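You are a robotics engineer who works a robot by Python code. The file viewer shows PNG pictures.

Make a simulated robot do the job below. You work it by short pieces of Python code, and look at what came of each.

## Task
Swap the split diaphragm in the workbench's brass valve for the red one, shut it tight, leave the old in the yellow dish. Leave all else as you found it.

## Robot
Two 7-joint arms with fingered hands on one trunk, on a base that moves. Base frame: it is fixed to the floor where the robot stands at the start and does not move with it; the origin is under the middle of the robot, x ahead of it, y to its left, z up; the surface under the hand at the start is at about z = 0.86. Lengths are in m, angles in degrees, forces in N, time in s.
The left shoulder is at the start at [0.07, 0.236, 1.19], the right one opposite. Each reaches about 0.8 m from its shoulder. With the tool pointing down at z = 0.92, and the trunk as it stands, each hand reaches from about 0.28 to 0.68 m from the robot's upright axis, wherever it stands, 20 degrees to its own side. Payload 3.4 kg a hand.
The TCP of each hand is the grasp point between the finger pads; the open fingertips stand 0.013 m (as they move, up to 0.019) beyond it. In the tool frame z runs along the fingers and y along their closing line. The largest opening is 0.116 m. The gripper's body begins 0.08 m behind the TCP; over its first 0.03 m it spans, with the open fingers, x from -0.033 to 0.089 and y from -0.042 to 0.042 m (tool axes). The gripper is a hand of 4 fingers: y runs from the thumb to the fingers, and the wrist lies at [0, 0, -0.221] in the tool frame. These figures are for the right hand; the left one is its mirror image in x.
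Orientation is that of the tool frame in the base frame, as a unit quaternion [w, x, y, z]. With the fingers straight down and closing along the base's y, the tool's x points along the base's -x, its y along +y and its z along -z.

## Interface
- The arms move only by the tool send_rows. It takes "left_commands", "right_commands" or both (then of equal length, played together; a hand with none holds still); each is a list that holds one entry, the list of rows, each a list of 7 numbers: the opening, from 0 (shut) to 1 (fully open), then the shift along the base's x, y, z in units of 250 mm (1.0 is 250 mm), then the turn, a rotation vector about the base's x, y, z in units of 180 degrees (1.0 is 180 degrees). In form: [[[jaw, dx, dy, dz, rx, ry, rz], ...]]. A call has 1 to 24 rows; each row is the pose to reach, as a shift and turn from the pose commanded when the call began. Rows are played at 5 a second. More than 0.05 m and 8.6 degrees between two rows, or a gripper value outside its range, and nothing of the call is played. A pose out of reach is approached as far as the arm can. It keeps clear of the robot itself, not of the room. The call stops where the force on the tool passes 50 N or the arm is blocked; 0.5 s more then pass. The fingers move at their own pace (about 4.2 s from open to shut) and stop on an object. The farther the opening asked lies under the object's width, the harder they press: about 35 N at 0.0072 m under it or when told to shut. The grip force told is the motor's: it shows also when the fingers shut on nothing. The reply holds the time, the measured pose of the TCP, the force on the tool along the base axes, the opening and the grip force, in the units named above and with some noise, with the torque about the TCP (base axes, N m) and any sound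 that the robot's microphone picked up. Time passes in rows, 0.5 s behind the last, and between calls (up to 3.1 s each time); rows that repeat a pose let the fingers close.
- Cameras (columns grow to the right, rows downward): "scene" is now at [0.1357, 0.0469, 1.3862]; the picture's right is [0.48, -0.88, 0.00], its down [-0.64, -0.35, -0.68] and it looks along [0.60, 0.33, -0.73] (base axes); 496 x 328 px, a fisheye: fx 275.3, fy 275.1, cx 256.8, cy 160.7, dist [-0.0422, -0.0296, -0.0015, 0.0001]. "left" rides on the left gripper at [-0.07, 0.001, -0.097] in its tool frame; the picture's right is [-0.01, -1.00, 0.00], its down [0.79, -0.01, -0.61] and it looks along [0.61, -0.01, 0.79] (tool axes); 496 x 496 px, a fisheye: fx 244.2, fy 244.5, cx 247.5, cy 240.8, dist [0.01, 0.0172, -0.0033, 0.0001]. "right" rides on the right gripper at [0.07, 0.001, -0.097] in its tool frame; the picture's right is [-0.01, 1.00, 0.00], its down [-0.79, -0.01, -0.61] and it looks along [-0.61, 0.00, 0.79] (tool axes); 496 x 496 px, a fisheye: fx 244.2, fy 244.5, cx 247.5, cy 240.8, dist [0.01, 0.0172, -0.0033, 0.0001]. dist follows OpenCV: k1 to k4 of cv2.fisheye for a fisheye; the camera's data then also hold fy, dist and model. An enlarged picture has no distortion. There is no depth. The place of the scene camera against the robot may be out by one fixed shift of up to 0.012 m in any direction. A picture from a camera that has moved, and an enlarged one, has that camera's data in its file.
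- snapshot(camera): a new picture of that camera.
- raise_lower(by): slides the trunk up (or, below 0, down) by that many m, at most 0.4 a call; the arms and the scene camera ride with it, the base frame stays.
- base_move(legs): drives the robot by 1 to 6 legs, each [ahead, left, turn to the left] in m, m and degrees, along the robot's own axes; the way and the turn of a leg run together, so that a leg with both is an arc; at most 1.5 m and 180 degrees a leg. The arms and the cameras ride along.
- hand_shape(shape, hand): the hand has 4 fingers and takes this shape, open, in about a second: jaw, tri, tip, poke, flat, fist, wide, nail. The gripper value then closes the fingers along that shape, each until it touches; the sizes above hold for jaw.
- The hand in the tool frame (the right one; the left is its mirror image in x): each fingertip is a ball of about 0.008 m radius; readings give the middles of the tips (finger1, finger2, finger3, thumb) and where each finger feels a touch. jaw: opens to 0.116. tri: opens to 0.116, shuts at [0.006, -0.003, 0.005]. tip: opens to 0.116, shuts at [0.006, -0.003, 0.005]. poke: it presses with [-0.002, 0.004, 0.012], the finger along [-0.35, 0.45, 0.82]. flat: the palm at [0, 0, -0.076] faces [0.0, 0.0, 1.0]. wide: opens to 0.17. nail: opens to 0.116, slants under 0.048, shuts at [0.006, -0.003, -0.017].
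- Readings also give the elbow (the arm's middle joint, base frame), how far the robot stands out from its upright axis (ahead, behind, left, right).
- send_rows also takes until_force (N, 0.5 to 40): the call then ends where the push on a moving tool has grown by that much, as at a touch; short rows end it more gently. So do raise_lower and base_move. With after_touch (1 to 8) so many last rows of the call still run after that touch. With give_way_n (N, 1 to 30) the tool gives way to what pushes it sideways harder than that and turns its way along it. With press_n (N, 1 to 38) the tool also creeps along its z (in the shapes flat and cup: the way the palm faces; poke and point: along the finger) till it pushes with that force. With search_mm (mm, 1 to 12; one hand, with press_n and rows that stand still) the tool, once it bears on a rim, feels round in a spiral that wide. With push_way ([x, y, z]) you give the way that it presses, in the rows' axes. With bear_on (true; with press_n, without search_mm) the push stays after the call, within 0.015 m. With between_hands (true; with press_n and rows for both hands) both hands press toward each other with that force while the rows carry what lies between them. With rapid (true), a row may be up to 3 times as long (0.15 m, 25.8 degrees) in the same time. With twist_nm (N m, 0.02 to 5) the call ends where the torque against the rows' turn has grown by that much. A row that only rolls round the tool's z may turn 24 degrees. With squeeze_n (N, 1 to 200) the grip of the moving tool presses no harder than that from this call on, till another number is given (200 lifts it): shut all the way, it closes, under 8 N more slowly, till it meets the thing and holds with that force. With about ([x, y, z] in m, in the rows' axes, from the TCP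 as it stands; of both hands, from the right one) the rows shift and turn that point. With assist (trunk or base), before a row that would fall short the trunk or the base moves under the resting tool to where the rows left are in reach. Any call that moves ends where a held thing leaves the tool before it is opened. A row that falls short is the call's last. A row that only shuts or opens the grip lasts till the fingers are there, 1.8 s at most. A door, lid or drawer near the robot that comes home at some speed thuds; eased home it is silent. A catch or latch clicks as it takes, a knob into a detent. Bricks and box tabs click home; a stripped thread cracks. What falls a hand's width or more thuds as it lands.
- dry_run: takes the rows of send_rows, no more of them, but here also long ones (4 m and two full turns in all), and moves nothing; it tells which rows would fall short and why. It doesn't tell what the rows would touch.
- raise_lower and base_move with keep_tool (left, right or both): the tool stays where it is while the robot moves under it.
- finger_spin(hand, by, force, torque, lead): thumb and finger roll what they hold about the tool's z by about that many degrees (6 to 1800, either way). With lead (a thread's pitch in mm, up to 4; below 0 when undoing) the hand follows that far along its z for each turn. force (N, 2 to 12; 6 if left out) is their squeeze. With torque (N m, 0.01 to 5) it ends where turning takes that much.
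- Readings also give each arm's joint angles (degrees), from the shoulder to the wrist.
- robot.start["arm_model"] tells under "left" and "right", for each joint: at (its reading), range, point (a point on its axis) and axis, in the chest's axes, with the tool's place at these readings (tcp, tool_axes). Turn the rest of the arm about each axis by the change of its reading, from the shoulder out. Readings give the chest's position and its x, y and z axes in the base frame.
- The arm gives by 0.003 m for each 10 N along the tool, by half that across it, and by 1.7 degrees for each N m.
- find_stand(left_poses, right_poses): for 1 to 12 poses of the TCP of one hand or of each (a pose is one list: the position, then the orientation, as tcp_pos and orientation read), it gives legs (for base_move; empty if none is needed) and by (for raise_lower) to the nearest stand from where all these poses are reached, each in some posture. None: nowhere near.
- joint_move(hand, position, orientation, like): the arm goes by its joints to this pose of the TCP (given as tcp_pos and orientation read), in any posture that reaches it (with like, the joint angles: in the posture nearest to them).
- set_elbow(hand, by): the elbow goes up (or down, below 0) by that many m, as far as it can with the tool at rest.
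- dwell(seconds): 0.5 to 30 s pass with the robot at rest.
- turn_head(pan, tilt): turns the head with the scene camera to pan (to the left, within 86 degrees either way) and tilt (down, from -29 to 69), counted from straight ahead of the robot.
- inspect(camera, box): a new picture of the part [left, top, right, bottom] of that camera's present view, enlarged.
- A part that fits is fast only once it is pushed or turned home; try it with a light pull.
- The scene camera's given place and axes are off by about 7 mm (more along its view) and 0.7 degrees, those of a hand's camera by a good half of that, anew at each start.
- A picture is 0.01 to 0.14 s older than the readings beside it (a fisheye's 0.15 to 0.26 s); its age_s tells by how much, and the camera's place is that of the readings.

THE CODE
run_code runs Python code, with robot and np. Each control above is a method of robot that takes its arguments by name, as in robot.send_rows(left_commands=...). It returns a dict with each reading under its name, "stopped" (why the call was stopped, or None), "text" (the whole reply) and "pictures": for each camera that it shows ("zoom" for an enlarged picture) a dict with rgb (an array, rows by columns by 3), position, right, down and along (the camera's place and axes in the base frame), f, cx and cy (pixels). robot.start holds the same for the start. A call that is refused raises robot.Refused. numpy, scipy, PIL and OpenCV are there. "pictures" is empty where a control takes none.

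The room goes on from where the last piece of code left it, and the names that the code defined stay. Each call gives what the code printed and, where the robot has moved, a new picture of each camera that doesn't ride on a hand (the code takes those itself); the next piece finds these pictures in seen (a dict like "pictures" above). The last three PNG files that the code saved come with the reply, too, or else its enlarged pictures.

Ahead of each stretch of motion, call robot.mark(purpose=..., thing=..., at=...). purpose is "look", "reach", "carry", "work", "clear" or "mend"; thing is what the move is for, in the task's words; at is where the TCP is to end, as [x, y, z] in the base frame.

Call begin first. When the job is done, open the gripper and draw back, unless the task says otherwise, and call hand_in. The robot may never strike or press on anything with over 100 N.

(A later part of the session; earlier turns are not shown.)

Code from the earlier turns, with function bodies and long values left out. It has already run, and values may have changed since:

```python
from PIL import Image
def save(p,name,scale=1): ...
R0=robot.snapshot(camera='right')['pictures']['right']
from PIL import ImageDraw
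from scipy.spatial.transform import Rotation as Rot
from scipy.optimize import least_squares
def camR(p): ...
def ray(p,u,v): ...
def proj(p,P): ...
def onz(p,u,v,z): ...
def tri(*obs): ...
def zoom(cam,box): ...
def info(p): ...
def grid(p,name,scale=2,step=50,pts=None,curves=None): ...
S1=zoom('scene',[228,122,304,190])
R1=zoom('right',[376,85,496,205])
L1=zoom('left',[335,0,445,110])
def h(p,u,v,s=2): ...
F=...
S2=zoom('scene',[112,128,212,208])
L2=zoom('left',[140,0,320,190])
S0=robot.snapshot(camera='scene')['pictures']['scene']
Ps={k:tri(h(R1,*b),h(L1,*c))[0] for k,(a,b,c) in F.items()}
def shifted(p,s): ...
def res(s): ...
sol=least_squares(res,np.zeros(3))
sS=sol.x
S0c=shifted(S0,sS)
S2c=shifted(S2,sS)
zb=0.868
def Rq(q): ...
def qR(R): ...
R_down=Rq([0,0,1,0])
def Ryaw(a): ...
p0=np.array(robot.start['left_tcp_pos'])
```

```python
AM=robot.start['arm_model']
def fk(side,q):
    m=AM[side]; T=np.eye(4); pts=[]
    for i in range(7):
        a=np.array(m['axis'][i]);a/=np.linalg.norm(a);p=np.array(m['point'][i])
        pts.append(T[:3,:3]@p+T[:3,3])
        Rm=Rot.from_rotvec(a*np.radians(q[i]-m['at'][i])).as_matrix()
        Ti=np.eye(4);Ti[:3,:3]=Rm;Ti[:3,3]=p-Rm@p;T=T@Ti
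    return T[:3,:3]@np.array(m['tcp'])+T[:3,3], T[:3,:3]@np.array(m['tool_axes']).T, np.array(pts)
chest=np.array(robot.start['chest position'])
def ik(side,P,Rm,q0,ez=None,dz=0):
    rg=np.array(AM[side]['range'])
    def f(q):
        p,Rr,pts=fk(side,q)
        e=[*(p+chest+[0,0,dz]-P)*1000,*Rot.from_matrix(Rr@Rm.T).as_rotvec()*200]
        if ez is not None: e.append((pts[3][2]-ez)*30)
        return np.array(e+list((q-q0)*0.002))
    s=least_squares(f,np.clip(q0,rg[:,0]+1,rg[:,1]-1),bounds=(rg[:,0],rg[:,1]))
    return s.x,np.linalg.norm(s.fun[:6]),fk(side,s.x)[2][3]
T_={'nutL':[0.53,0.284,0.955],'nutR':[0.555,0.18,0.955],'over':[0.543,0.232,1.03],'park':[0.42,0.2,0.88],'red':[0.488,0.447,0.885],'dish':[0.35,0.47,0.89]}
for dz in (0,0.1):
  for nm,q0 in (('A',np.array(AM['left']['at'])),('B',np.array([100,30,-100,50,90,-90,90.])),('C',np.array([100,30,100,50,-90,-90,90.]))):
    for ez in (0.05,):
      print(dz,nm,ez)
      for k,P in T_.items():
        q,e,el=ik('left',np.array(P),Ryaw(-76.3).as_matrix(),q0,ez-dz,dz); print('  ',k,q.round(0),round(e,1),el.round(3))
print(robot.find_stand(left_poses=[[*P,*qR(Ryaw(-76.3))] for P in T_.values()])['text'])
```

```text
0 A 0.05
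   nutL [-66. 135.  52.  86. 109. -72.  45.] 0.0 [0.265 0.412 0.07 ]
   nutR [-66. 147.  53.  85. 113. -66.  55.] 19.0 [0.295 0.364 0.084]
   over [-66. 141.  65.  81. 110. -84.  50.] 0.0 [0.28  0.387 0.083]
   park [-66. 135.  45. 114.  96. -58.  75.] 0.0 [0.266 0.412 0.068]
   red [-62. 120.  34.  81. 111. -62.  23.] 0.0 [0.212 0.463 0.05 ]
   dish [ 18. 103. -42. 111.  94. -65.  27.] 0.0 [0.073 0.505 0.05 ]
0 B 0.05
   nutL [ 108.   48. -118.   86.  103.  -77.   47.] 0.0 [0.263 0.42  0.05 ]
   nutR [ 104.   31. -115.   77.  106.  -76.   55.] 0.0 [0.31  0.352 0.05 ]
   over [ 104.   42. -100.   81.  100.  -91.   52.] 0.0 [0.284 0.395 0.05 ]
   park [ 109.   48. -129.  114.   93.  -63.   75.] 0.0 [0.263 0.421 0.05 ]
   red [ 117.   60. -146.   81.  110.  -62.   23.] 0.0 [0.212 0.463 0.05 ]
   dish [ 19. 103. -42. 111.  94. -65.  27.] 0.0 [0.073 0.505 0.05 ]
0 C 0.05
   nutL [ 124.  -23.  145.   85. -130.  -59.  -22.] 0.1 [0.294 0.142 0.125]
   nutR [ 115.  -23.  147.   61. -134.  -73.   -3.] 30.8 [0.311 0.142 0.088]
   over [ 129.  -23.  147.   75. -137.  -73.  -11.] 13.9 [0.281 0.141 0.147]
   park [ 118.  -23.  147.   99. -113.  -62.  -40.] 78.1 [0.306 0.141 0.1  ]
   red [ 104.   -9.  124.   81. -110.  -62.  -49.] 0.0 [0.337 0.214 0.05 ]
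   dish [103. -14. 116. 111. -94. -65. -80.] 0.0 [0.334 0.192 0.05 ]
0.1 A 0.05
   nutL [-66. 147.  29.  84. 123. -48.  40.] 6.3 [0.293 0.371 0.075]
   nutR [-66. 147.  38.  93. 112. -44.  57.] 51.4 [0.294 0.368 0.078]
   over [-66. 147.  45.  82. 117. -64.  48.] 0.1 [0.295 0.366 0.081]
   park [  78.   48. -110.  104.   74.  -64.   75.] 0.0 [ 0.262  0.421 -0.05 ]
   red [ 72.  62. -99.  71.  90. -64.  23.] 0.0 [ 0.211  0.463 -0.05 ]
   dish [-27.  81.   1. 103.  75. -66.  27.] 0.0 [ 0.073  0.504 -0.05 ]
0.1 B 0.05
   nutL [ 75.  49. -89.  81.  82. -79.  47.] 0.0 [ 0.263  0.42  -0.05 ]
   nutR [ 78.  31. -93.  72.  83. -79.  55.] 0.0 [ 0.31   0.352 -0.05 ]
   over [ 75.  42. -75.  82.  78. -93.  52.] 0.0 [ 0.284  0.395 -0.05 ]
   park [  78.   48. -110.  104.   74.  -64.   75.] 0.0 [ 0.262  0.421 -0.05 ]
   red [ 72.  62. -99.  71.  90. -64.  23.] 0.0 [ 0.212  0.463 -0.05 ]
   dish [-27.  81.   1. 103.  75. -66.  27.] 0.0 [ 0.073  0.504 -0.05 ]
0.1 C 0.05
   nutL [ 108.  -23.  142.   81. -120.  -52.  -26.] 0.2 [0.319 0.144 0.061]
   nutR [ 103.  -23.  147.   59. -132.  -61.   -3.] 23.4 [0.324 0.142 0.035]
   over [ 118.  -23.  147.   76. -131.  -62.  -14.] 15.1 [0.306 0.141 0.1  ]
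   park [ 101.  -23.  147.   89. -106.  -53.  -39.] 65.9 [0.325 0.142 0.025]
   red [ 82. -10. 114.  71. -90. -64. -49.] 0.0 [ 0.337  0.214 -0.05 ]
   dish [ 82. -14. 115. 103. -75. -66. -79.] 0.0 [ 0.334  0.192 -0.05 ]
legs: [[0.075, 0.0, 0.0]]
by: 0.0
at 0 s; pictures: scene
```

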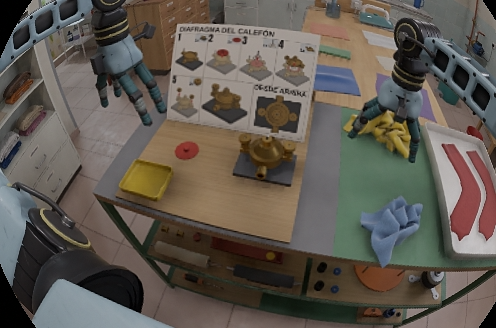

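```python
qa=np.array(AM['left']['at'])
Ph=np.array([0.525,0.300,1.04])
for ez in (0.05,0.0,-0.03):
    qb,e,el=ik('left',Ph,Ryaw(-76.3).as_matrix(),np.array([95,45,-100,83,95,-85,47.]),ez)
    print(qb.round(0),e,el)
    for t in np.linspace(0,1,7):
        p,Rm,pts=fk('left',qa+(qb-qa)*t); print('  ',round(t,2),(p+chest).round(3),Rm[:,2].round(2),(pts[3]+chest).round(3))
robot.mark(purpose='reach',thing='left thumb nut of the brass valve',at=[0.527,0.29,0.957])
r=robot.hand_shape(shape='tip',hand='left'); print(r['text'])
L=robot.snapshot(camera='left')['pictures']['left']; grid(L,'a.png')
Z=zoom('scene',[80,35,180,135]); grid(Z,'b.png')
```

```text
[ 106.   52. -101.   85.  100.  -93.   46.] 1.3059015569781736e-05 [0.2501 0.4334 0.05  ]
   0.0 [0.352 0.426 1.125] [ 0.  0. -1.] [0.049 0.465 1.342]
   0.17 [0.359 0.449 1.093] [ 0.07 -0.17 -0.98] [0.041 0.494 1.282]
   0.33 [0.382 0.439 1.053] [ 0.08 -0.31 -0.95] [0.062 0.509 1.227]
   0.5 [0.416 0.403 1.023] [ 0.04 -0.38 -0.92] [0.105 0.509 1.191]
   0.67 [0.455 0.357 1.009] [-0.01 -0.36 -0.93] [0.161 0.496 1.18 ]
   0.83 [0.491 0.318 1.014] [-0.04 -0.23 -0.97] [0.214 0.47  1.198]
   1.0 [0.525 0.3   1.04 ] [ 0.  0. -1.] [0.253 0.436 1.24 ]
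[  87.   52.  -74.   85.   87. -104.   46.] 4.39459726865118e-05 [0.2581 0.432  0.0001]
   0.0 [0.352 0.426 1.125] [ 0.  0. -1.] [0.049 0.465 1.342]
   0.17 [0.36  0.451 1.099] [ 0.05 -0.12 -0.99] [0.046 0.493 1.286]
   0.33 [0.381 0.451 1.065] [ 0.06 -0.21 -0.97] [0.066 0.508 1.232]
   0.5 [0.412 0.428 1.035] [ 0.04 -0.27 -0.96] [0.105 0.509 1.191]
   0.67 [0.451 0.389 1.019] [-0.   -0.26 -0.97] [0.157 0.496 1.168]
   0.83 [0.489 0.343 1.02 ] [-0.03 -0.17 -0.99] [0.212 0.471 1.168]
   1.0 [0.525 0.3   1.04 ] [ 0.  0. -1.] [0.261 0.434 1.19 ]
[  77.   49.  -58.   85.   79. -111.   45.] 6.980576551468319e-05 [ 0.2639  0.4238 -0.0298]
   0.0 [0.352 0.426 1.125] [ 0.  0. -1.] [0.049 0.465 1.342]
   0.17 [0.362 0.452 1.102] [ 0.05 -0.09 -0.99] [0.05  0.494 1.285]
   0.33 [0.382 0.455 1.07 ] [ 0.06 -0.17 -0.98] [0.071 0.508 1.231]
   0.5 [0.413 0.437 1.041] [ 0.04 -0.21 -0.98] [0.11  0.508 1.186]
   0.67 [0.451 0.401 1.023] [ 0.   -0.2  -0.98] [0.161 0.494 1.158]
   0.83 [0.49  0.353 1.022] [-0.02 -0.13 -0.99] [0.216 0.466 1.149]
   1.0 [0.525 0.3   1.04 ] [ 0.  0. -1.] [0.267 0.426 1.16 ]
clock: 0.9
left_tcp_pos: [0.3555, 0.4272, 1.1222]
left_orientation: [-0.001, 0.0, 1.0, 0.0]
left_force: [0.3, 1.0, -0.5]
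left_moment: [0.02, 0.03, 0.02]
left_opening: 0.1161
left_finger_force: 0.1
left_shape: tip
left_fingertips: [[-0.0191, 0.0667, 0.0048], [0.0192, 0.0653, 0.0048], [0.0194, -0.0653, 0.0052], [-0.0195, -0.0651, 0.0045]]
left_joint angles: [18.5, 124.3, -10.5, 111.4, 124.0, -87.7, 101.9]
left_elbow: [0.0491, 0.4636, 1.3404]
right_tcp_pos: [0.5697, -0.0057, 1.054]
right_orientation: [-0.001, 0.0, 1.0, -0.001]
right_force: [-0.4, -0.3, -0.2]
right_moment: [0.02, 0.01, 0.01]
right_opening: 0.1158
right_finger_force: 0.1
right_shape: jaw
right_fingertips: [[0.0192, 0.0665, 0.0046], [-0.0186, 0.066, 0.0048], [-0.0189, -0.0656, 0.0046], [0.0183, -0.0661, 0.0048]]
right_joint angles: [107.3, -1.1, -106.4, 46.1, -66.1, 90.5, 134.8]
right_elbow: [0.3337, -0.2054, 1.2636]
trunk travel left (down, up): [-0.696, 0.244]
robot x, y, heading: [0.0019, 0.001, -0.1]
stands out: [0.62, 0.263, 0.537, 0.292]
chest position: [0.0027, 0.0021, 1.1897]
chest axes: [[1.0, 0.0, -0.0025], [0.0, 1.0, -0.0015], [0.0025, 0.0015, 1.0]]
head pan, tilt: [28.5, 46.9]
at 1 s; pictures: scene, a.png, b.png
```

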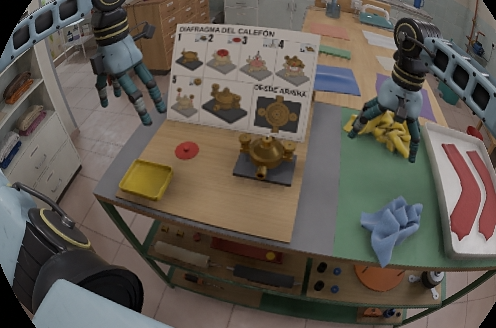

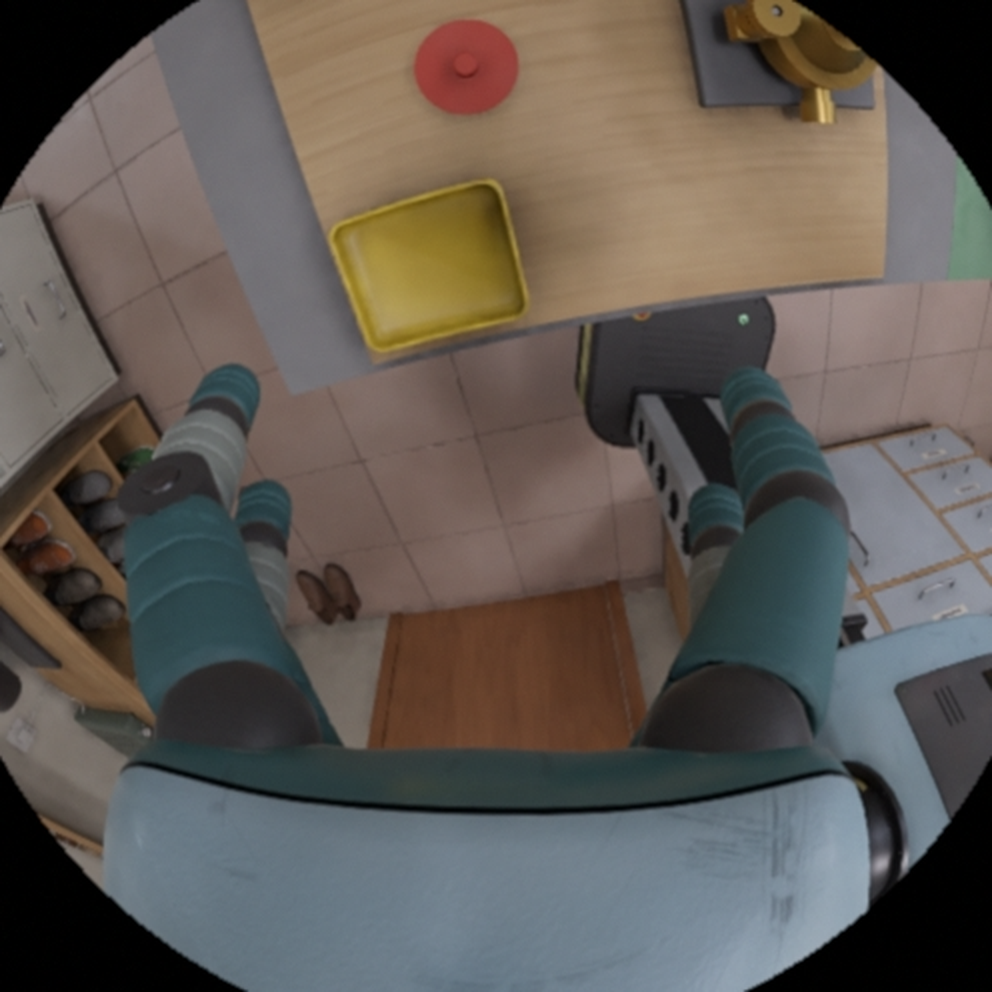

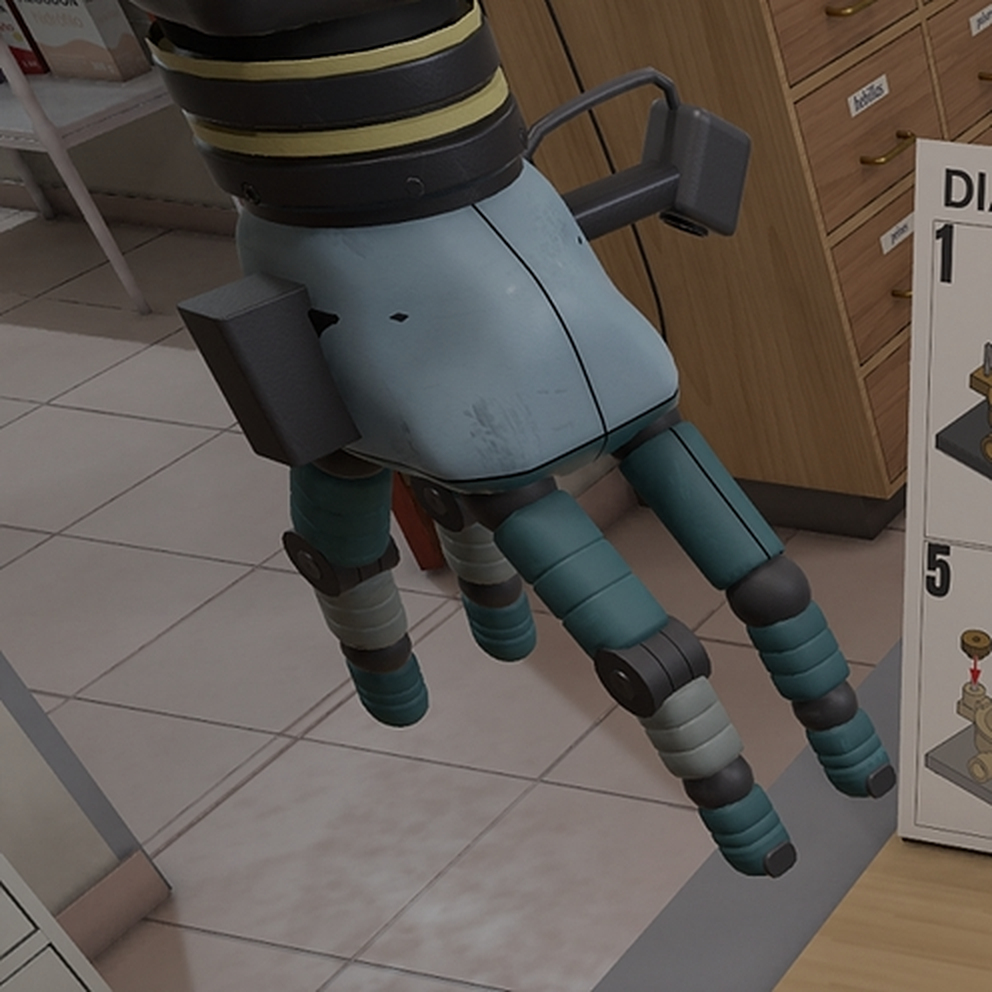

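```python
YAW=-76.3
def brief(r,side='left'):
    global last
    last=r
    drop=('right_' if side=='left' else 'left_','stands out','chest axes','head pan','trunk travel')
    print('\n'.join(l for l in r['text'].split('\n') if not l.startswith(drop)))
    if r.get('stopped'): print('STOPPED:',r['stopped'])
r=robot.joint_move(hand='left',position=[0.525,0.300,1.06],orientation=qR(Ryaw(YAW)),like=[104,52,-95,85,98,-97,46]); brief(r)
La=robot.snapshot(camera='left')['pictures']['left']; grid(La,'a.png')
def zoom_at(cam,P,half,full=None):
    full=full or robot.snapshot(camera=cam)['pictures'][cam]
    if cam=='scene': full=shifted(full,sS)
    u,v=proj(full,P); H,W=full['rgb'].shape[:2]
    u=np.clip(u,half,W-half); v=np.clip(v,half,H-half)
    return zoom(cam,[u-half,v-half,u+half,v+half])
La1=zoom_at('left',[0.543,0.232,0.95],85,La); grid(La1,'b.png'); ra=r
print(info(La1))
```

```text
clock: 4.2
left_tcp_pos: [0.5245, 0.3007, 1.0592]
left_orientation: [0.001, 0.616, 0.788, -0.002]
left_force: [-0.4, 0.2, 0.0]
left_moment: [-0.01, -0.01, -0.01]
left_opening: 0.1161
left_finger_force: 0.2
left_shape: tip
left_fingertips: [[-0.0191, 0.0667, 0.0048], [0.0192, 0.0653, 0.0048], [0.0194, -0.0653, 0.0052], [-0.0195, -0.0651, 0.0045]]
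left_joint angles: [101.9, 52.8, -90.3, 84.9, 96.4, -99.6, 46.6]
left_elbow: [0.2544, 0.4387, 1.228]
robot x, y, heading: [0.0019, 0.001, -0.1]
chest position: [0.0043, 0.0007, 1.1906]
{'position': array([0.5416, 0.2322, 1.1581]), 'right': array([-0.9686, -0.2487,  0.0017]), 'down': array([-0.197 ,  0.7714,  0.6052]), 'along': array([-0.1518,  0.5858, -0.7961]), 'f': 400.4, 'cx': 255.0, 'cy': 615.0, 'age_s': 0.201}
at 4 s; pictures: scene, a.png, b.png
```

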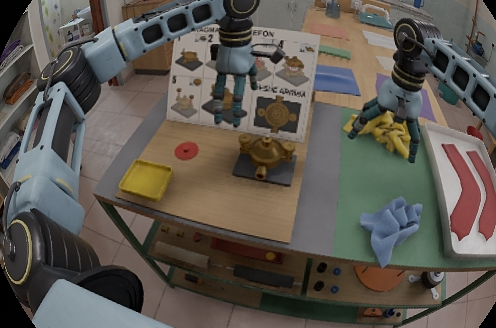

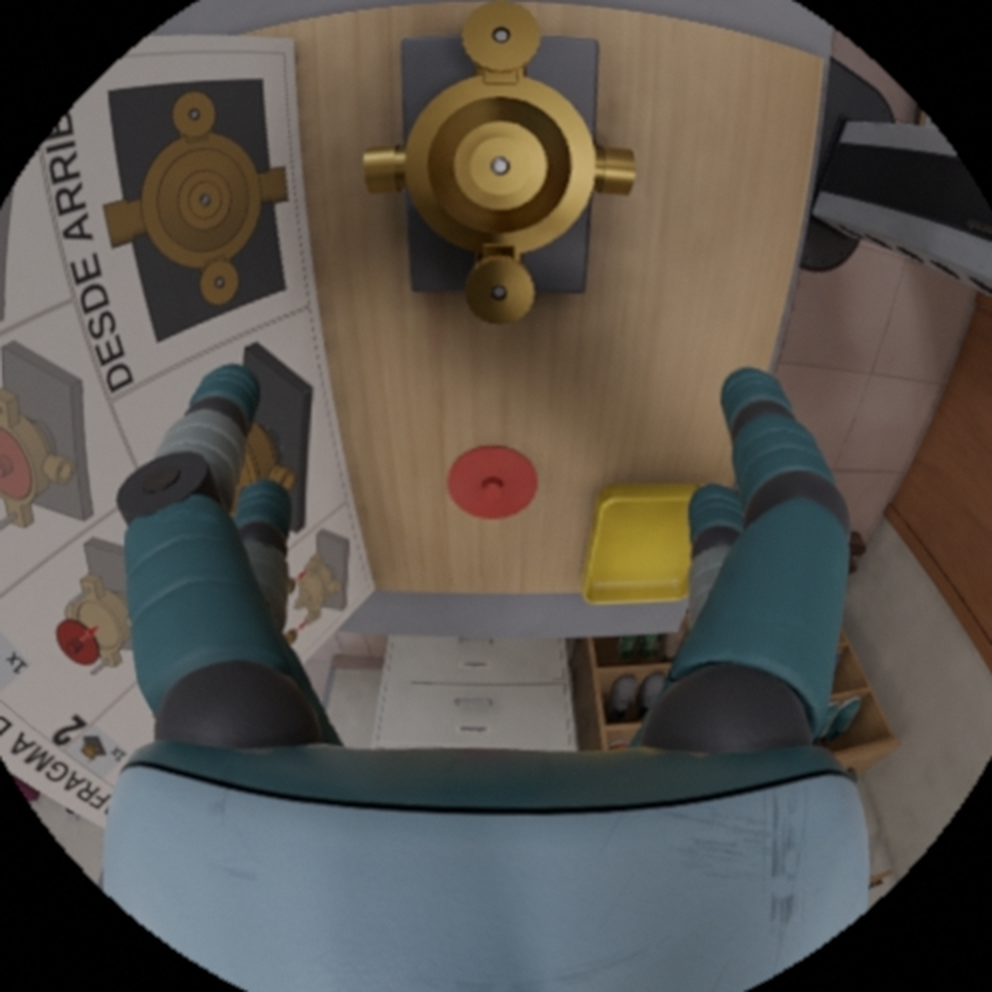

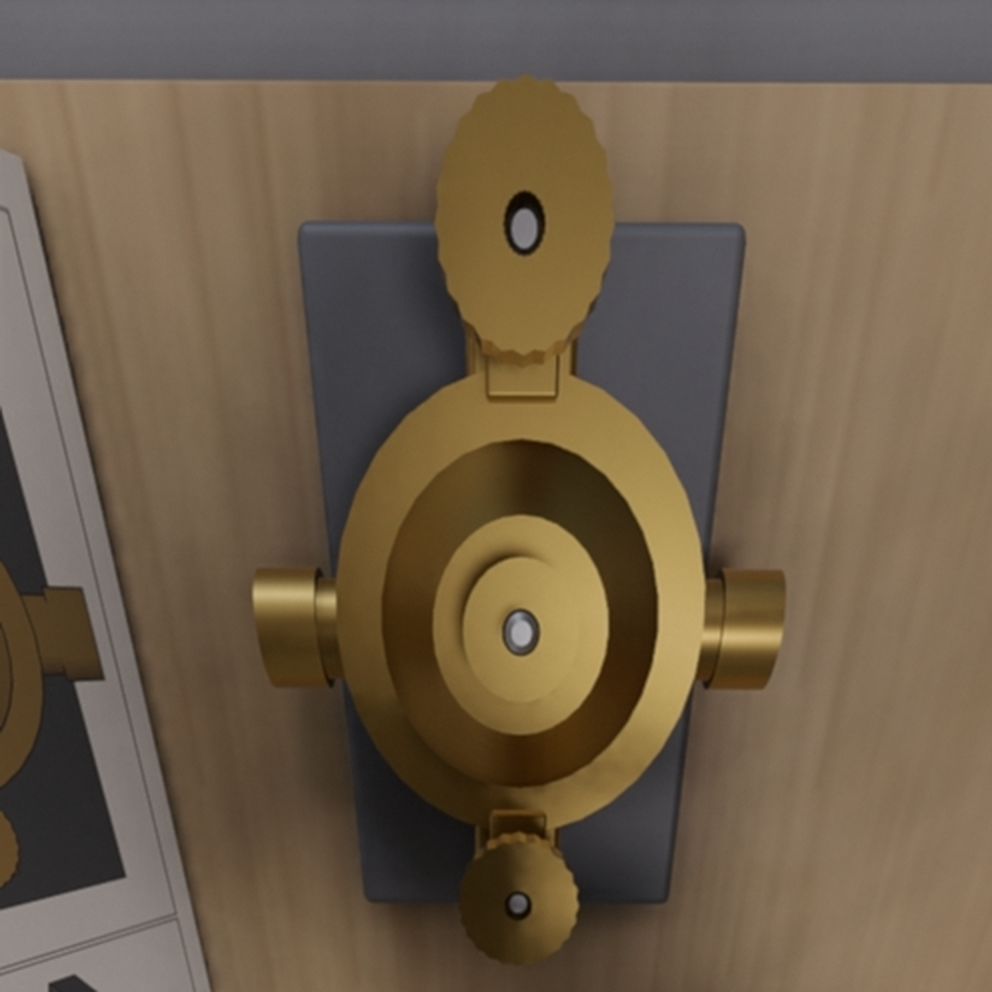

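```python
for k,uv,i in (('nutL',(518,905),0),('nutR',(524.5,222),1),('pin',(521,633),2)):
    a,b,c=F[k]; print(k,tri(h(La1,*uv),h(L1,*c)),tri(h(La1,*uv),h(R1,*b)),tri(h(La1,*uv),h(R1,*b),h(L1,*c)))
OPEN=0.116
jaw=1.0
def pose(r=None):
    r=r or last
    return np.array(r['left_tcp_pos']),Rq(r['left_orientation'])
def path_rows(wps,rv=np.zeros(3),j0=None,j1=None,step=0.03,nmin=2,jfrac=(0,1),hold=0,rnd=0.02):
    """wps: shifts (m) from now; corners rounded; eased"""
    pts=[np.zeros(3)]+[np.array(w,float) for w in wps]
    dense=[pts[0]]
    for i in range(1,len(pts)-1):
        a,b,c=pts[i-1],pts[i],pts[i+1]
        la,lc=np.linalg.norm(b-a),np.linalg.norm(c-b)
        ra_=min(rnd,la/2);rc=min(rnd*1.5,lc/2)
        A=b+(a-b)/max(la,1e-9)*ra_;C=b+(c-b)/max(lc,1e-9)*rc
        for t in np.linspace(0,1,12): dense.append((1-t)**2*A+2*t*(1-t)*b+t*t*C)
    dense.append(pts[-1]);dense=np.array(dense)
    s=np.r_[0,np.cumsum(np.linalg.norm(np.diff(dense,axis=0),axis=1))]
    n=int(max(nmin,np.ceil(s[-1]/step*1.25),np.ceil(np.degrees(np.linalg.norm(rv))/8*1.25)))
    n=min(n,24-hold)
    rows=[]
    for i in range(1,n+1):
        t=i/n; e=0.5*t+0.5*(3*t*t-2*t**3)
        p=np.array([np.interp(e*s[-1],s,dense[:,k]) for k in range(3)])
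        jt=np.clip((t-jfrac[0])/(jfrac[1]-jfrac[0]),0,1)
        rows.append([float(j0+(j1-j0)*jt),*map(float,p/0.25),*map(float,np.degrees(rv)*e/180)])
    return rows+[rows[-1]]*hold
def go(*targets,yaw=None,op=None,rel=False,step=0.03,nmin=2,jfrac=(0,1),hold=0,rnd=0.02,show=True,**kw):
    global jaw,last
    p,R=pose()
    wps=[np.array(t,float)-(0 if rel else p) for t in targets]
    rv=np.zeros(3) if yaw is None else (Ryaw(yaw)*R.inv()).as_rotvec()
    j1=jaw if op is None else op/OPEN
    rows=path_rows(wps,rv,jaw,j1,step,nmin,jfrac,hold,rnd)
    r=robot.send_rows(left_commands=[rows],**kw); jaw=j1; last=r
    if show: brief(r)
    return r
r=go([0.527,0.292,1.0],yaw=YAW,op=0.046,nmin=11,jfrac=(0,0.8))
Lb=robot.snapshot(camera='left')['pictures']['left']; grid(Lb,'a.png'); rb=r
Lb1=zoom('left',[150,20,350,220]); grid(Lb1,'b.png')
Z=zoom_at('scene',[0.527,0.292,1.0],45); grid(Z,'c.png')
```

```text
nutL (array([0.5268, 0.2844, 0.9584]), [0.83, 0.83]) (array([0.5284, 0.2835, 0.958 ]), [2.33, 2.33]) (array([0.5283, 0.284 , 0.9574]), [2.23, 2.46, 0.3])
nutR (array([0.5524, 0.1827, 0.9586]), [0.82, 0.82]) (array([0.5534, 0.1816, 0.9573]), [1.57, 1.57]) (array([0.5535, 0.1817, 0.9572]), [1.7, 1.45, 0.31])
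pin (array([0.5399, 0.2338, 0.9754]), [1.04, 1.04]) (array([0.5414, 0.2328, 0.973 ]), [2.4, 2.4]) (array([0.5415, 0.2327, 0.9733]), [2.54, 2.27, 0.31])
clock: 6.9
left_tcp_pos: [0.5291, 0.2904, 1.001]
left_orientation: [0.001, 0.62, 0.785, 0.003]
left_force: [-0.2, -0.9, -0.8]
left_moment: [0.0, 0.04, -0.01]
left_opening: 0.0449
left_finger_force: 0.0
left_shape: tip
left_fingertips: [[-0.0192, 0.0311, 0.0045], [0.0184, 0.0303, 0.0056], [0.0187, -0.0305, 0.0051], [-0.0191, -0.0308, 0.0055]]
left_joint angles: [95.5, 52.8, -91.6, 87.2, 92.9, -92.7, 47.8]
left_elbow: [0.2567, 0.4368, 1.2097]
left joints allow a turn about the tool's z of: [220.0, -120.0]
robot x, y, heading: [0.0019, 0.001, -0.1]
chest position: [0.0044, 0.0007, 1.1906]
at 7 s; pictures: scene, a.png, b.png, c.png
```

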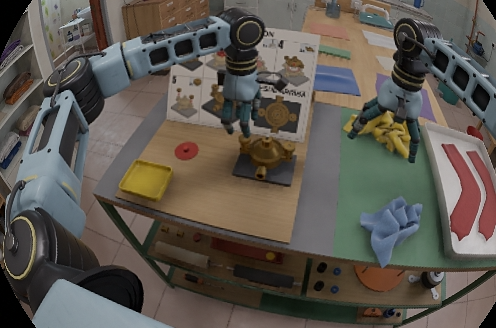

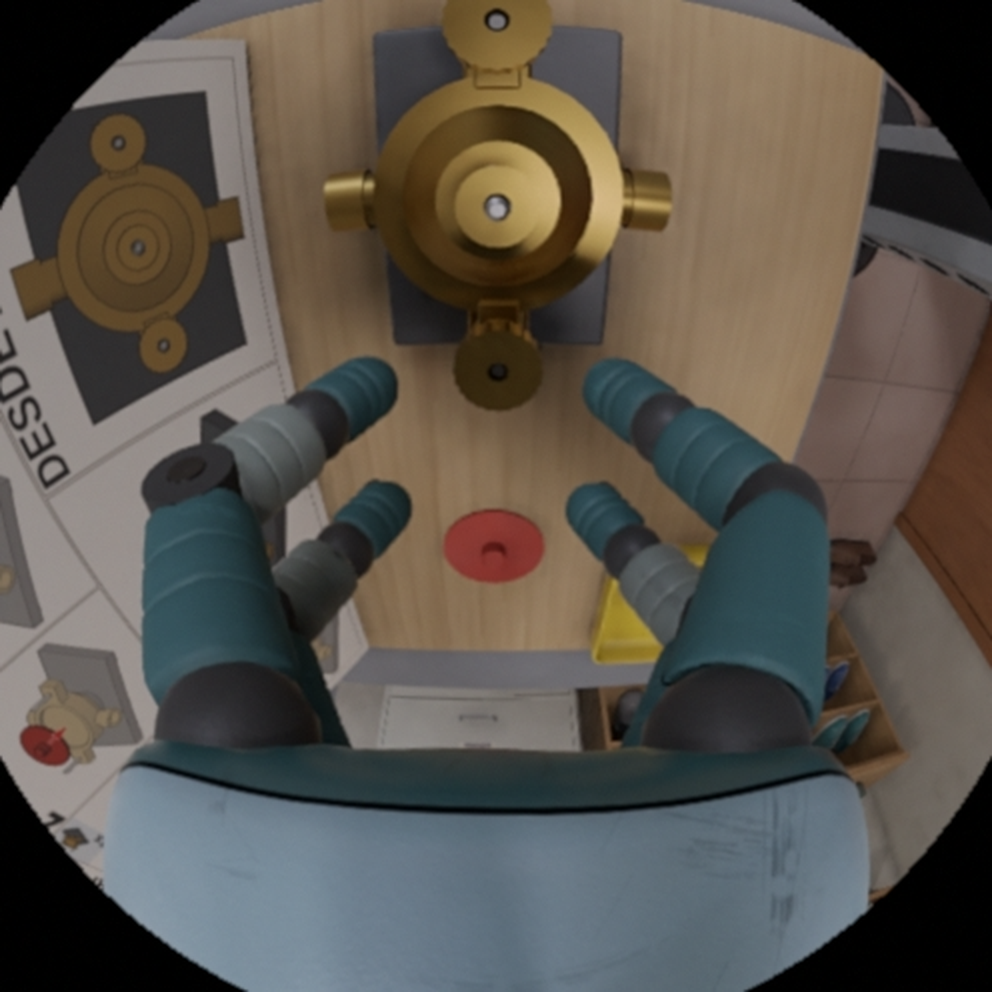

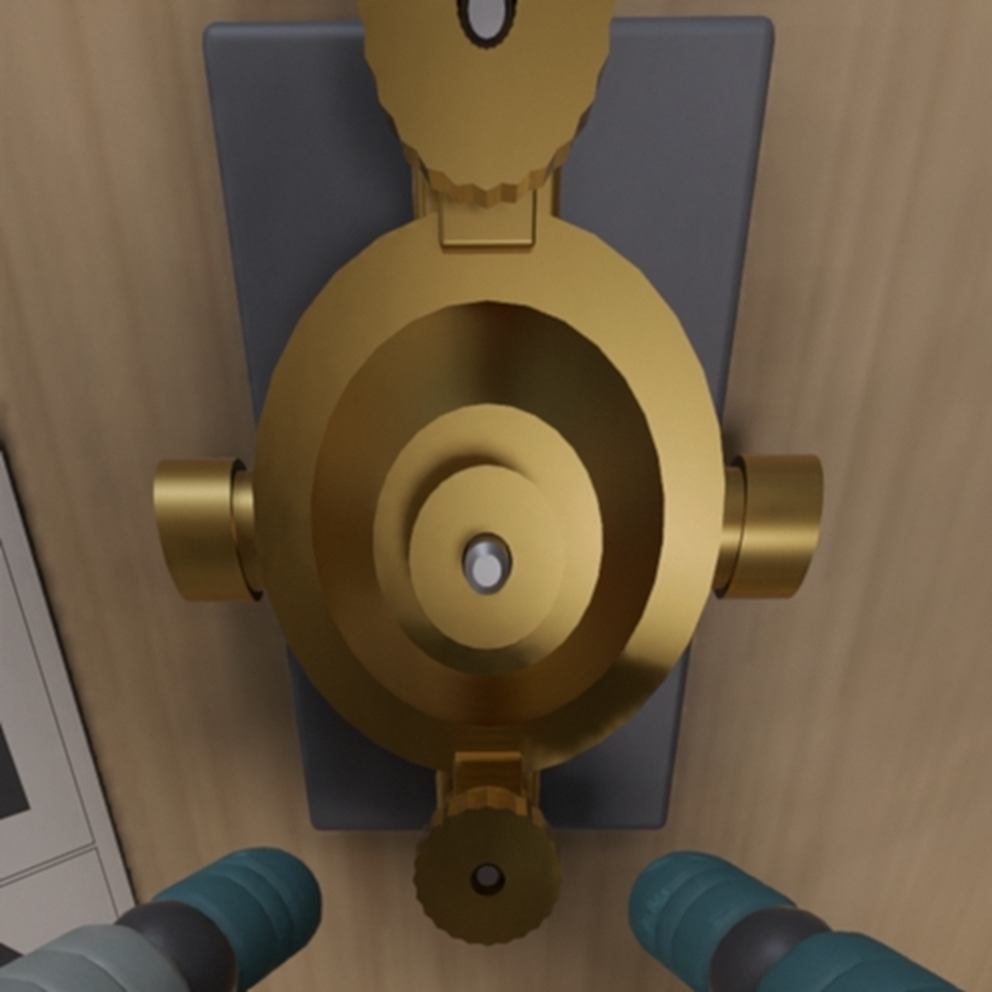

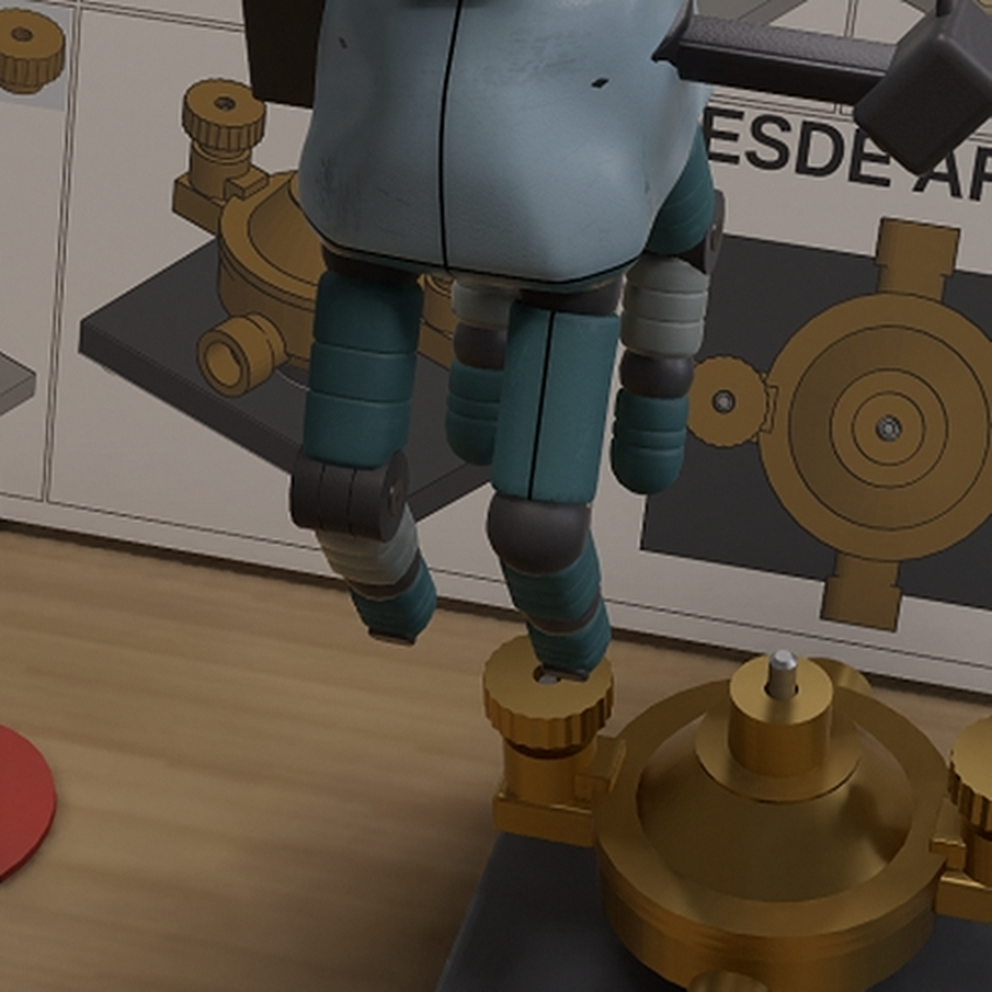

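```python
def totool(p,r):
    P,R=pose(r); q=dict(p); Ri=R.inv()
    q['position']=Ri.apply(np.array(p['position'])-P)
    for k in ('right','down','along'): q[k]=Ri.apply(np.array(p[k]))
    return q
def onx(p,u,v,x):
    o,d=ray(p,u,v); return o+d*(x-o[0])/d[0]
Lt=totool(Lb,rb); print(info(Lt))
for n,uv in dict(tip=(368,388),dip=(315,422),pip=(200,490),base=(235,730),ttip=(613,389),tdip=(665,425),tpip=(778,500),tbase=(735,730)).items():
    print(n,onx(*h(Lt,*uv),-0.019))
Lb2=zoom('left',[160,130,330,300]); Lb2t=totool(Lb2,rb)
def sph_outline(p,C,rad):
    o=np.array(p['position']);d=C-o;D=np.linalg.norm(d);d/=D
    a=np.cross(d,[0,1,0]);a/=np.linalg.norm(a);b=np.cross(d,a)
    t=np.linspace(0,2*np.pi,90)[:,None]
    return proj(p,C-d*rad*rad/D+rad*np.sqrt(1-rad*rad/D/D)*(a*np.cos(t)+b*np.sin(t)))
tips=np.array([[-0.019,0.0306,0.005],[0.019,0.0306,0.005],[0.019,-0.0306,0.005],[-0.019,-0.0306,0.005]])
grid(Lb2,'a.png',curves=[sph_outline(Lb2t,t,0.008) for t in tips])
Rb=robot.snapshot(camera='right')['pictures']['right']; grid(Rb,'b.png')
Rb1=zoom_at('right',[0.527,0.28,0.985],40,Rb); grid(Rb1,'c.png')
Sb=Z
```

```text
{'position': array([-0.0698,  0.    , -0.0965]), 'right': array([-0.0102, -0.9999, -0.0018]), 'down': array([ 0.7963, -0.0071, -0.6049]), 'along': array([ 0.6049, -0.0076,  0.7963]), 'f': 244.2, 'cx': 247.5, 'cy': 240.8, 'fy': 244.5, 'dist': array([ 0.01  ,  0.0172, -0.0033,  0.0001]), 'model': 'fisheye', 'age_s': 0.21}
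tip [-0.019   0.0299  0.0073]
dip [-0.019   0.0384 -0.0086]
pip [-0.019   0.0551 -0.0327]
base [-0.019   0.0293 -0.0768]
ttip [-0.019  -0.0289  0.0077]
tdip [-0.019  -0.0372 -0.0088]
tpip [-0.019  -0.0528 -0.0345]
tbase [-0.019  -0.028  -0.0763]
at 7 s; pictures: a.png, b.png, c.png
```

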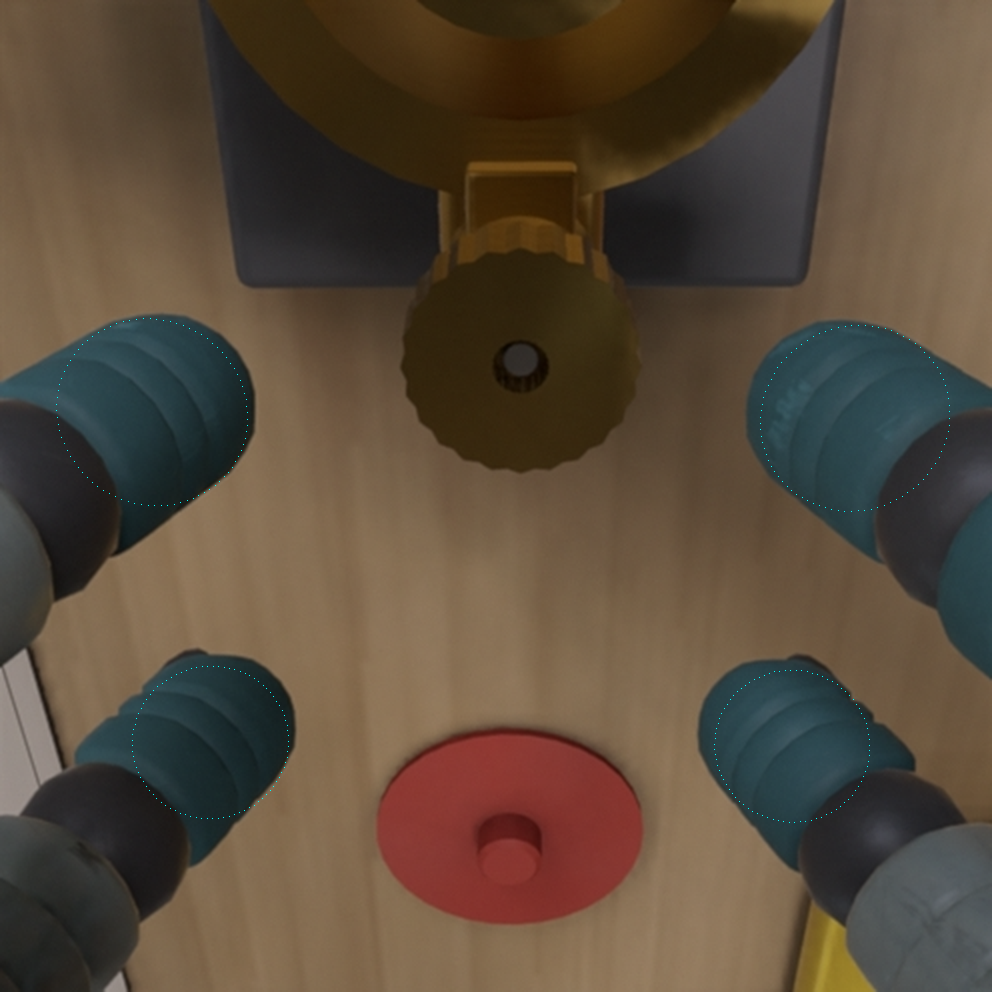

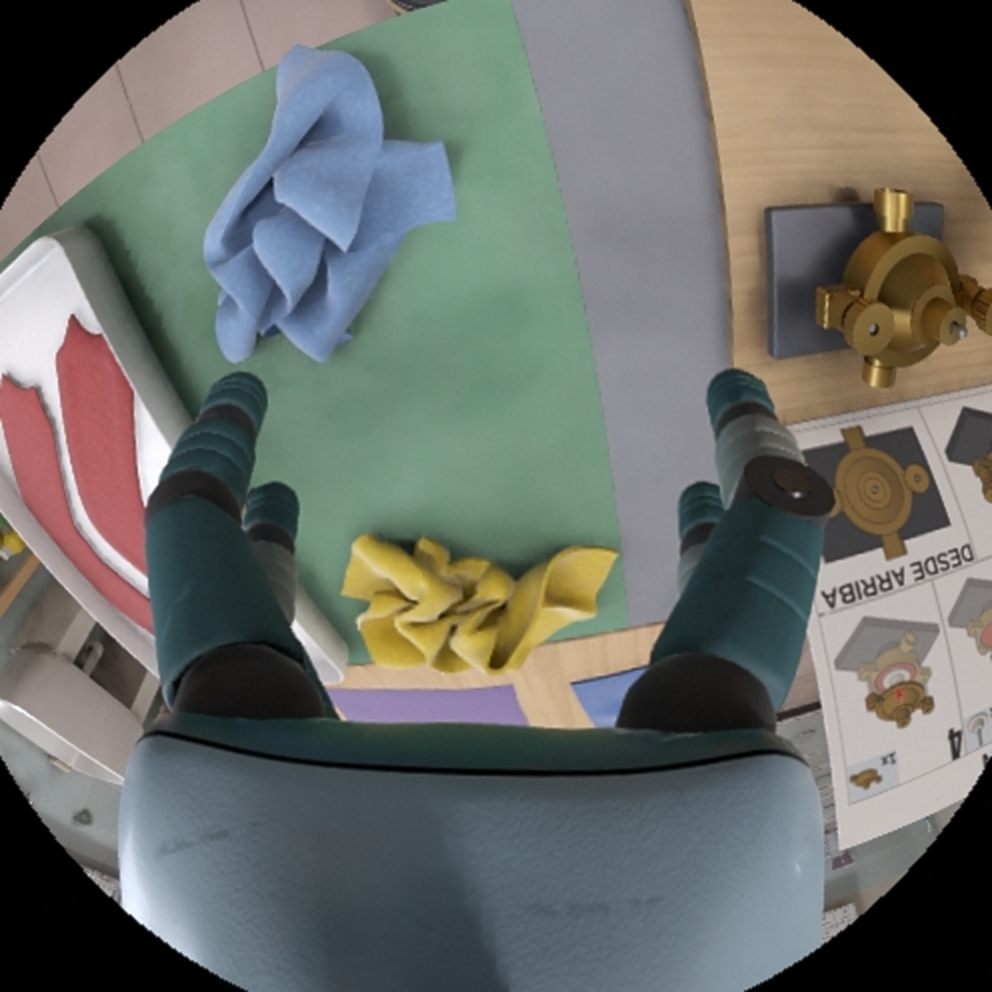

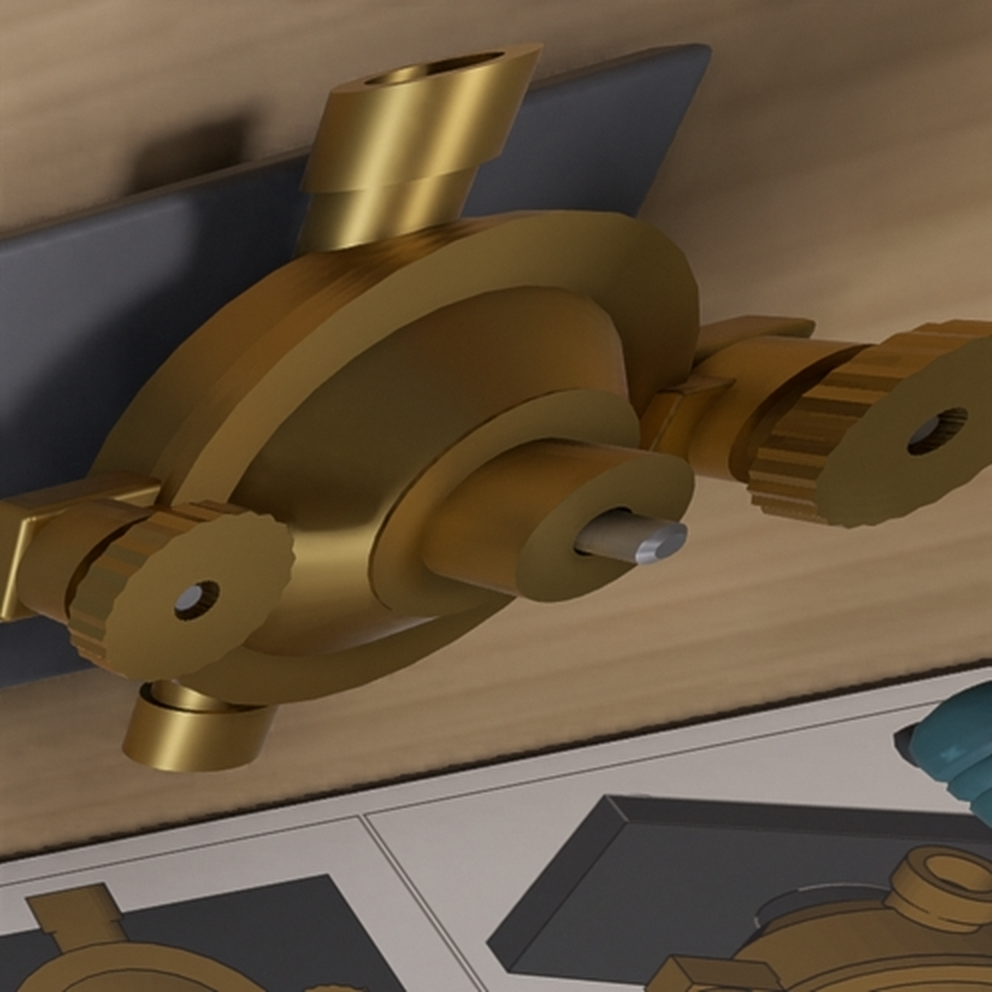

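```python
for i in range(3):
    s=robot.snapshot(camera='left'); print(s.keys(),s['text'][:200]); print(s['pictures']['left']['position'],s['pictures']['left']['right'])
def corr(p,c):
    """c: shift (camera axes), rotvec (camera axes)"""
    R=camR(p); q=dict(p); q['position']=np.array(p['position'])+R@c[:3]
    R2=R@Rot.from_rotvec(c[3:6]).as_matrix(); q['right'],q['down'],q['along']=R2.T
    return q
obs=[]
def add(cam,p,name,u,v,s=2,w=1): obs.append((cam,p,name,*h(p,u,v,s)[1:],w))
for k in ('nutL','nutR','pin'):
    a,b,c=F[k]; add('S',S1,k,*a);add('R',R1,k,*b);add('L',L1,k,*c)
for k in ('plate_fr','plate_fl'):
    a,b,c=F[k]; add('S',S1,k,*a,w=.3);add('R',R1,k,*b,w=.3);add('L',L1,k,*c,w=.3)
add('L',La1,'nutL',518,905);add('L',La1,'nutR',524.5,222);add('L',La1,'pin',521,633)
add('L',La1,'plate_fr',742,228,w=.3);add('L',La1,'plate_fl',667,900,w=.3)
add('L',Lb2,'nutL',521.5,366);add('L',Lb1,'pin',487,571);add('L',Lb,'nutR',497,19.5,w=.5)
add('L',Lb1,'plate_fr',770,21,w=.3);add('L',Lb1,'plate_fl',664,827,w=.3)
add('S',S2,'red',768,318);add('L',L2,'red',532,337);add('L',Lb2,'red',509.5,861);add('L',La,'red',492.5,491,w=.5)
add('R',R1,'bfr',242,213,w=.5);add('L',L1,'bfr',381,906,w=.5);add('S',S0,'bfr',870,722,3,w=.2)
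add('S',S2,'bfl',45,755,w=.5);add('L',L2,'bfl',402,964,w=.5)
names=sorted({o[2] for o in obs})
X0={n:tri(*[(o[1],o[3],o[4]) for o in obs if o[2]==n])[0] for n in names}
# fingertip centres as seen (tool frame)
tipobs=[(tips[0],(154,411)),(tips[3],(852,416)),(tips[1],(210,739)),(tips[2],(788,742))]
def rayerr(p,u,v,P):
    o,d=ray(p,u,v); e=(P-o)-d*((P-o)@d); return e,np.linalg.norm(P-o)
def resBA(x):
    C={'L':x[:6],'R':x[6:12],'S':x[12:18]}; X={n:x[18+3*i:21+3*i] for i,n in enumerate(names)}
    e=[]
    for cam,p,n,u,v,w in obs:
        er,D=rayerr(corr(p,C[cam]),u,v,X[n]); e+=list(er/(0.0002+0.0008*D)*w)
    for T,uv in tipobs:
        er,D=rayerr(*h(corr(Lb2t,C['L']),*uv),T); e+=list(er/0.001)
    e+=list(C['L'][:3]/0.0025)+list(C['L'][3:]/0.005)+list(C['R'][:3]/0.003)+list(C['R'][3:]/0.006)+list(C['S'][:3]/0.009)+list(C['S'][3:]/0.012)
    return np.array(e)
sol=least_squares(resBA,np.r_[np.zeros(18),np.concatenate([X0[n] for n in names])],x_scale=0.001)
cL,cR,cS=sol.x[:6],sol.x[6:12],sol.x[12:18]; print(cL,cR,cS,sol.cost)
sd=np.sqrt(np.diag(np.linalg.inv(sol.jac.T@sol.jac)))
X={n:sol.x[18+3*i:21+3*i] for i,n in enumerate(names)}
for i,n in enumerate(names): print(n,X[n],sd[18+3*i:21+3*i])
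print(np.linalg.norm(X['nutL']-X['nutR']),np.degrees(np.arctan2(*(X['nutL']-X['nutR'])[[1,0]]))-90)
print([(o[0],o[2],round(float(np.linalg.norm(sol.fun[3*i:3*i+3])),1)) for i,o in enumerate(obs)])
S1c=corr(S1,cS)
def onaxis(p,u,v,xy):
    o,d=ray(p,u,v); t=((np.array(xy[:2])-o[:2])@d[:2])/(d[:2]@d[:2]); P=o+t*d; return P[2],np.linalg.norm(P[:2]-xy[:2])
def oncyl(p,u,v,xy,rad):
    o,d=ray(p,u,v); a=d[:2]@d[:2]; w=o[:2]-np.array(xy[:2]); b=w@d[:2]; t=(-b-np.sqrt(b*b-a*(w@w-rad*rad)))/a; return (o+t*d)[2]
print('nut radius',[np.linalg.norm(onz(*h(corr(Lb2,cL),*uv),X['nutL'][2])-X['nutL']) for uv in ((401,365),(641,365),(521,472),(521,248),(494,366))])
print('boss top',onaxis(*h(S1c,514,276),X['pin']),onaxis(*h(S1c,450,274),X['pin']),'shoulder',onaxis(*h(S1c,409,346),X['pin']),'flange',onaxis(*h(S1c,279,415),X['pin']))
print('knurl bottom',oncyl(*h(S1c,796,458),X['nutR'],0.014),'top',oncyl(*h(S1c,799,418),X['nutR'],0.014))
```

```text
dict_keys(['stopped', 'text', 'taken', 'pictures']) taken
[0.5448 0.2222 1.0973] [-0.9703 -0.2416 -0.0042]
dict_keys(['stopped', 'text', 'taken', 'pictures']) taken
[0.5448 0.2222 1.0973] [-0.9703 -0.2416 -0.0042]
dict_keys(['stopped', 'text', 'taken', 'pictures']) taken
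[0.5448 0.2222 1.0973] [-0.9703 -0.2416 -0.0042]
[ 0.0018  0.0004  0.0007 -0.0004 -0.0109 -0.0102] [-0.0014 -0.0017 -0.0009 -0.0001  0.0022 -0.0043] [-0.0027  0.0082 -0.0104 -0.0083  0.0103  0.0021] 40.614462411550356
bfl [0.2686 0.5276 0.8637] [0.0017 0.0018 0.0035]
bfr [0.3782 0.0957 0.8613] [0.0011 0.0013 0.0025]
nutL [0.5277 0.2861 0.954 ] [0.0005 0.0007 0.0013]
nutR [0.5534 0.1831 0.9533] [0.0007 0.0007 0.0015]
pin [0.5409 0.2348 0.9701] [0.0005 0.0006 0.0013]
plate_fl [0.4749 0.2931 0.8761] [0.0009 0.001  0.0023]
plate_fr [0.511  0.1516 0.8729] [0.0009 0.001  0.0025]
red [0.4902 0.4503 0.8753] [0.0008 0.001  0.0015]
0.10619320078670172 13.997810262736579
[('S', 'nutL', 0.9), ('R', 'nutL', 0.3), ('L', 'nutL', 0.3), ('S', 'nutR', 0.4), ('R', 'nutR', 1.1), ('L', 'nutR', 1.8), ('S', 'pin', 0.7), ('R', 'pin', 1.2), ('L', 'pin', 0.6), ('S', 'plate_fr', 0.9), ('R', 'plate_fr', 0.9), ('L', 'plate_fr', 0.2), ('S', 'plate_fl', 0.5), ('R', 'plate_fl', 0.3), ('L', 'plate_fl', 0.6), ('L', 'nutL', 2.7), ('L', 'nutR', 2.5), ('L', 'pin', 3.7), ('L', 'plate_fr', 0.8), ('L', 'plate_fl', 0.9), ('L', 'nutL', 2.5), ('L', 'pin', 2.5), ('L', 'nutR', 2.7), ('L', 'plate_fr', 1.1), ('L', 'plate_fl', 0.9), ('S', 'red', 0.5), ('L', 'red', 0.7), ('L', 'red', 1.1), ('L', 'red', 0.7), ('R', 'bfr', 0.3), ('L', 'bfr', 0.4), ('S', 'bfr', 1.2), ('S', 'bfl', 0.0), ('L', 'bfl', 0.0)]
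nut radius [np.float64(0.015337066776272452), np.float64(0.013520798658722669), np.float64(0.014410216131253968), np.float64(0.014445027961490563), np.float64(0.004130878305282474)]
boss top (np.float64(0.961006593448665), np.float64(0.00033944033610844635)) (np.float64(0.9610404767713483), np.float64(0.010966971188078349)) shoulder (np.float64(0.9433487063169248), np.float64(0.01796774942503902)) flange (np.float64(0.9272448227995542), np.float64(0.04161310860415439))
knurl bottom 0.9431542524280687 top 0.953037106406123
at 7 s; pictures: none, as the robot has not moved
```

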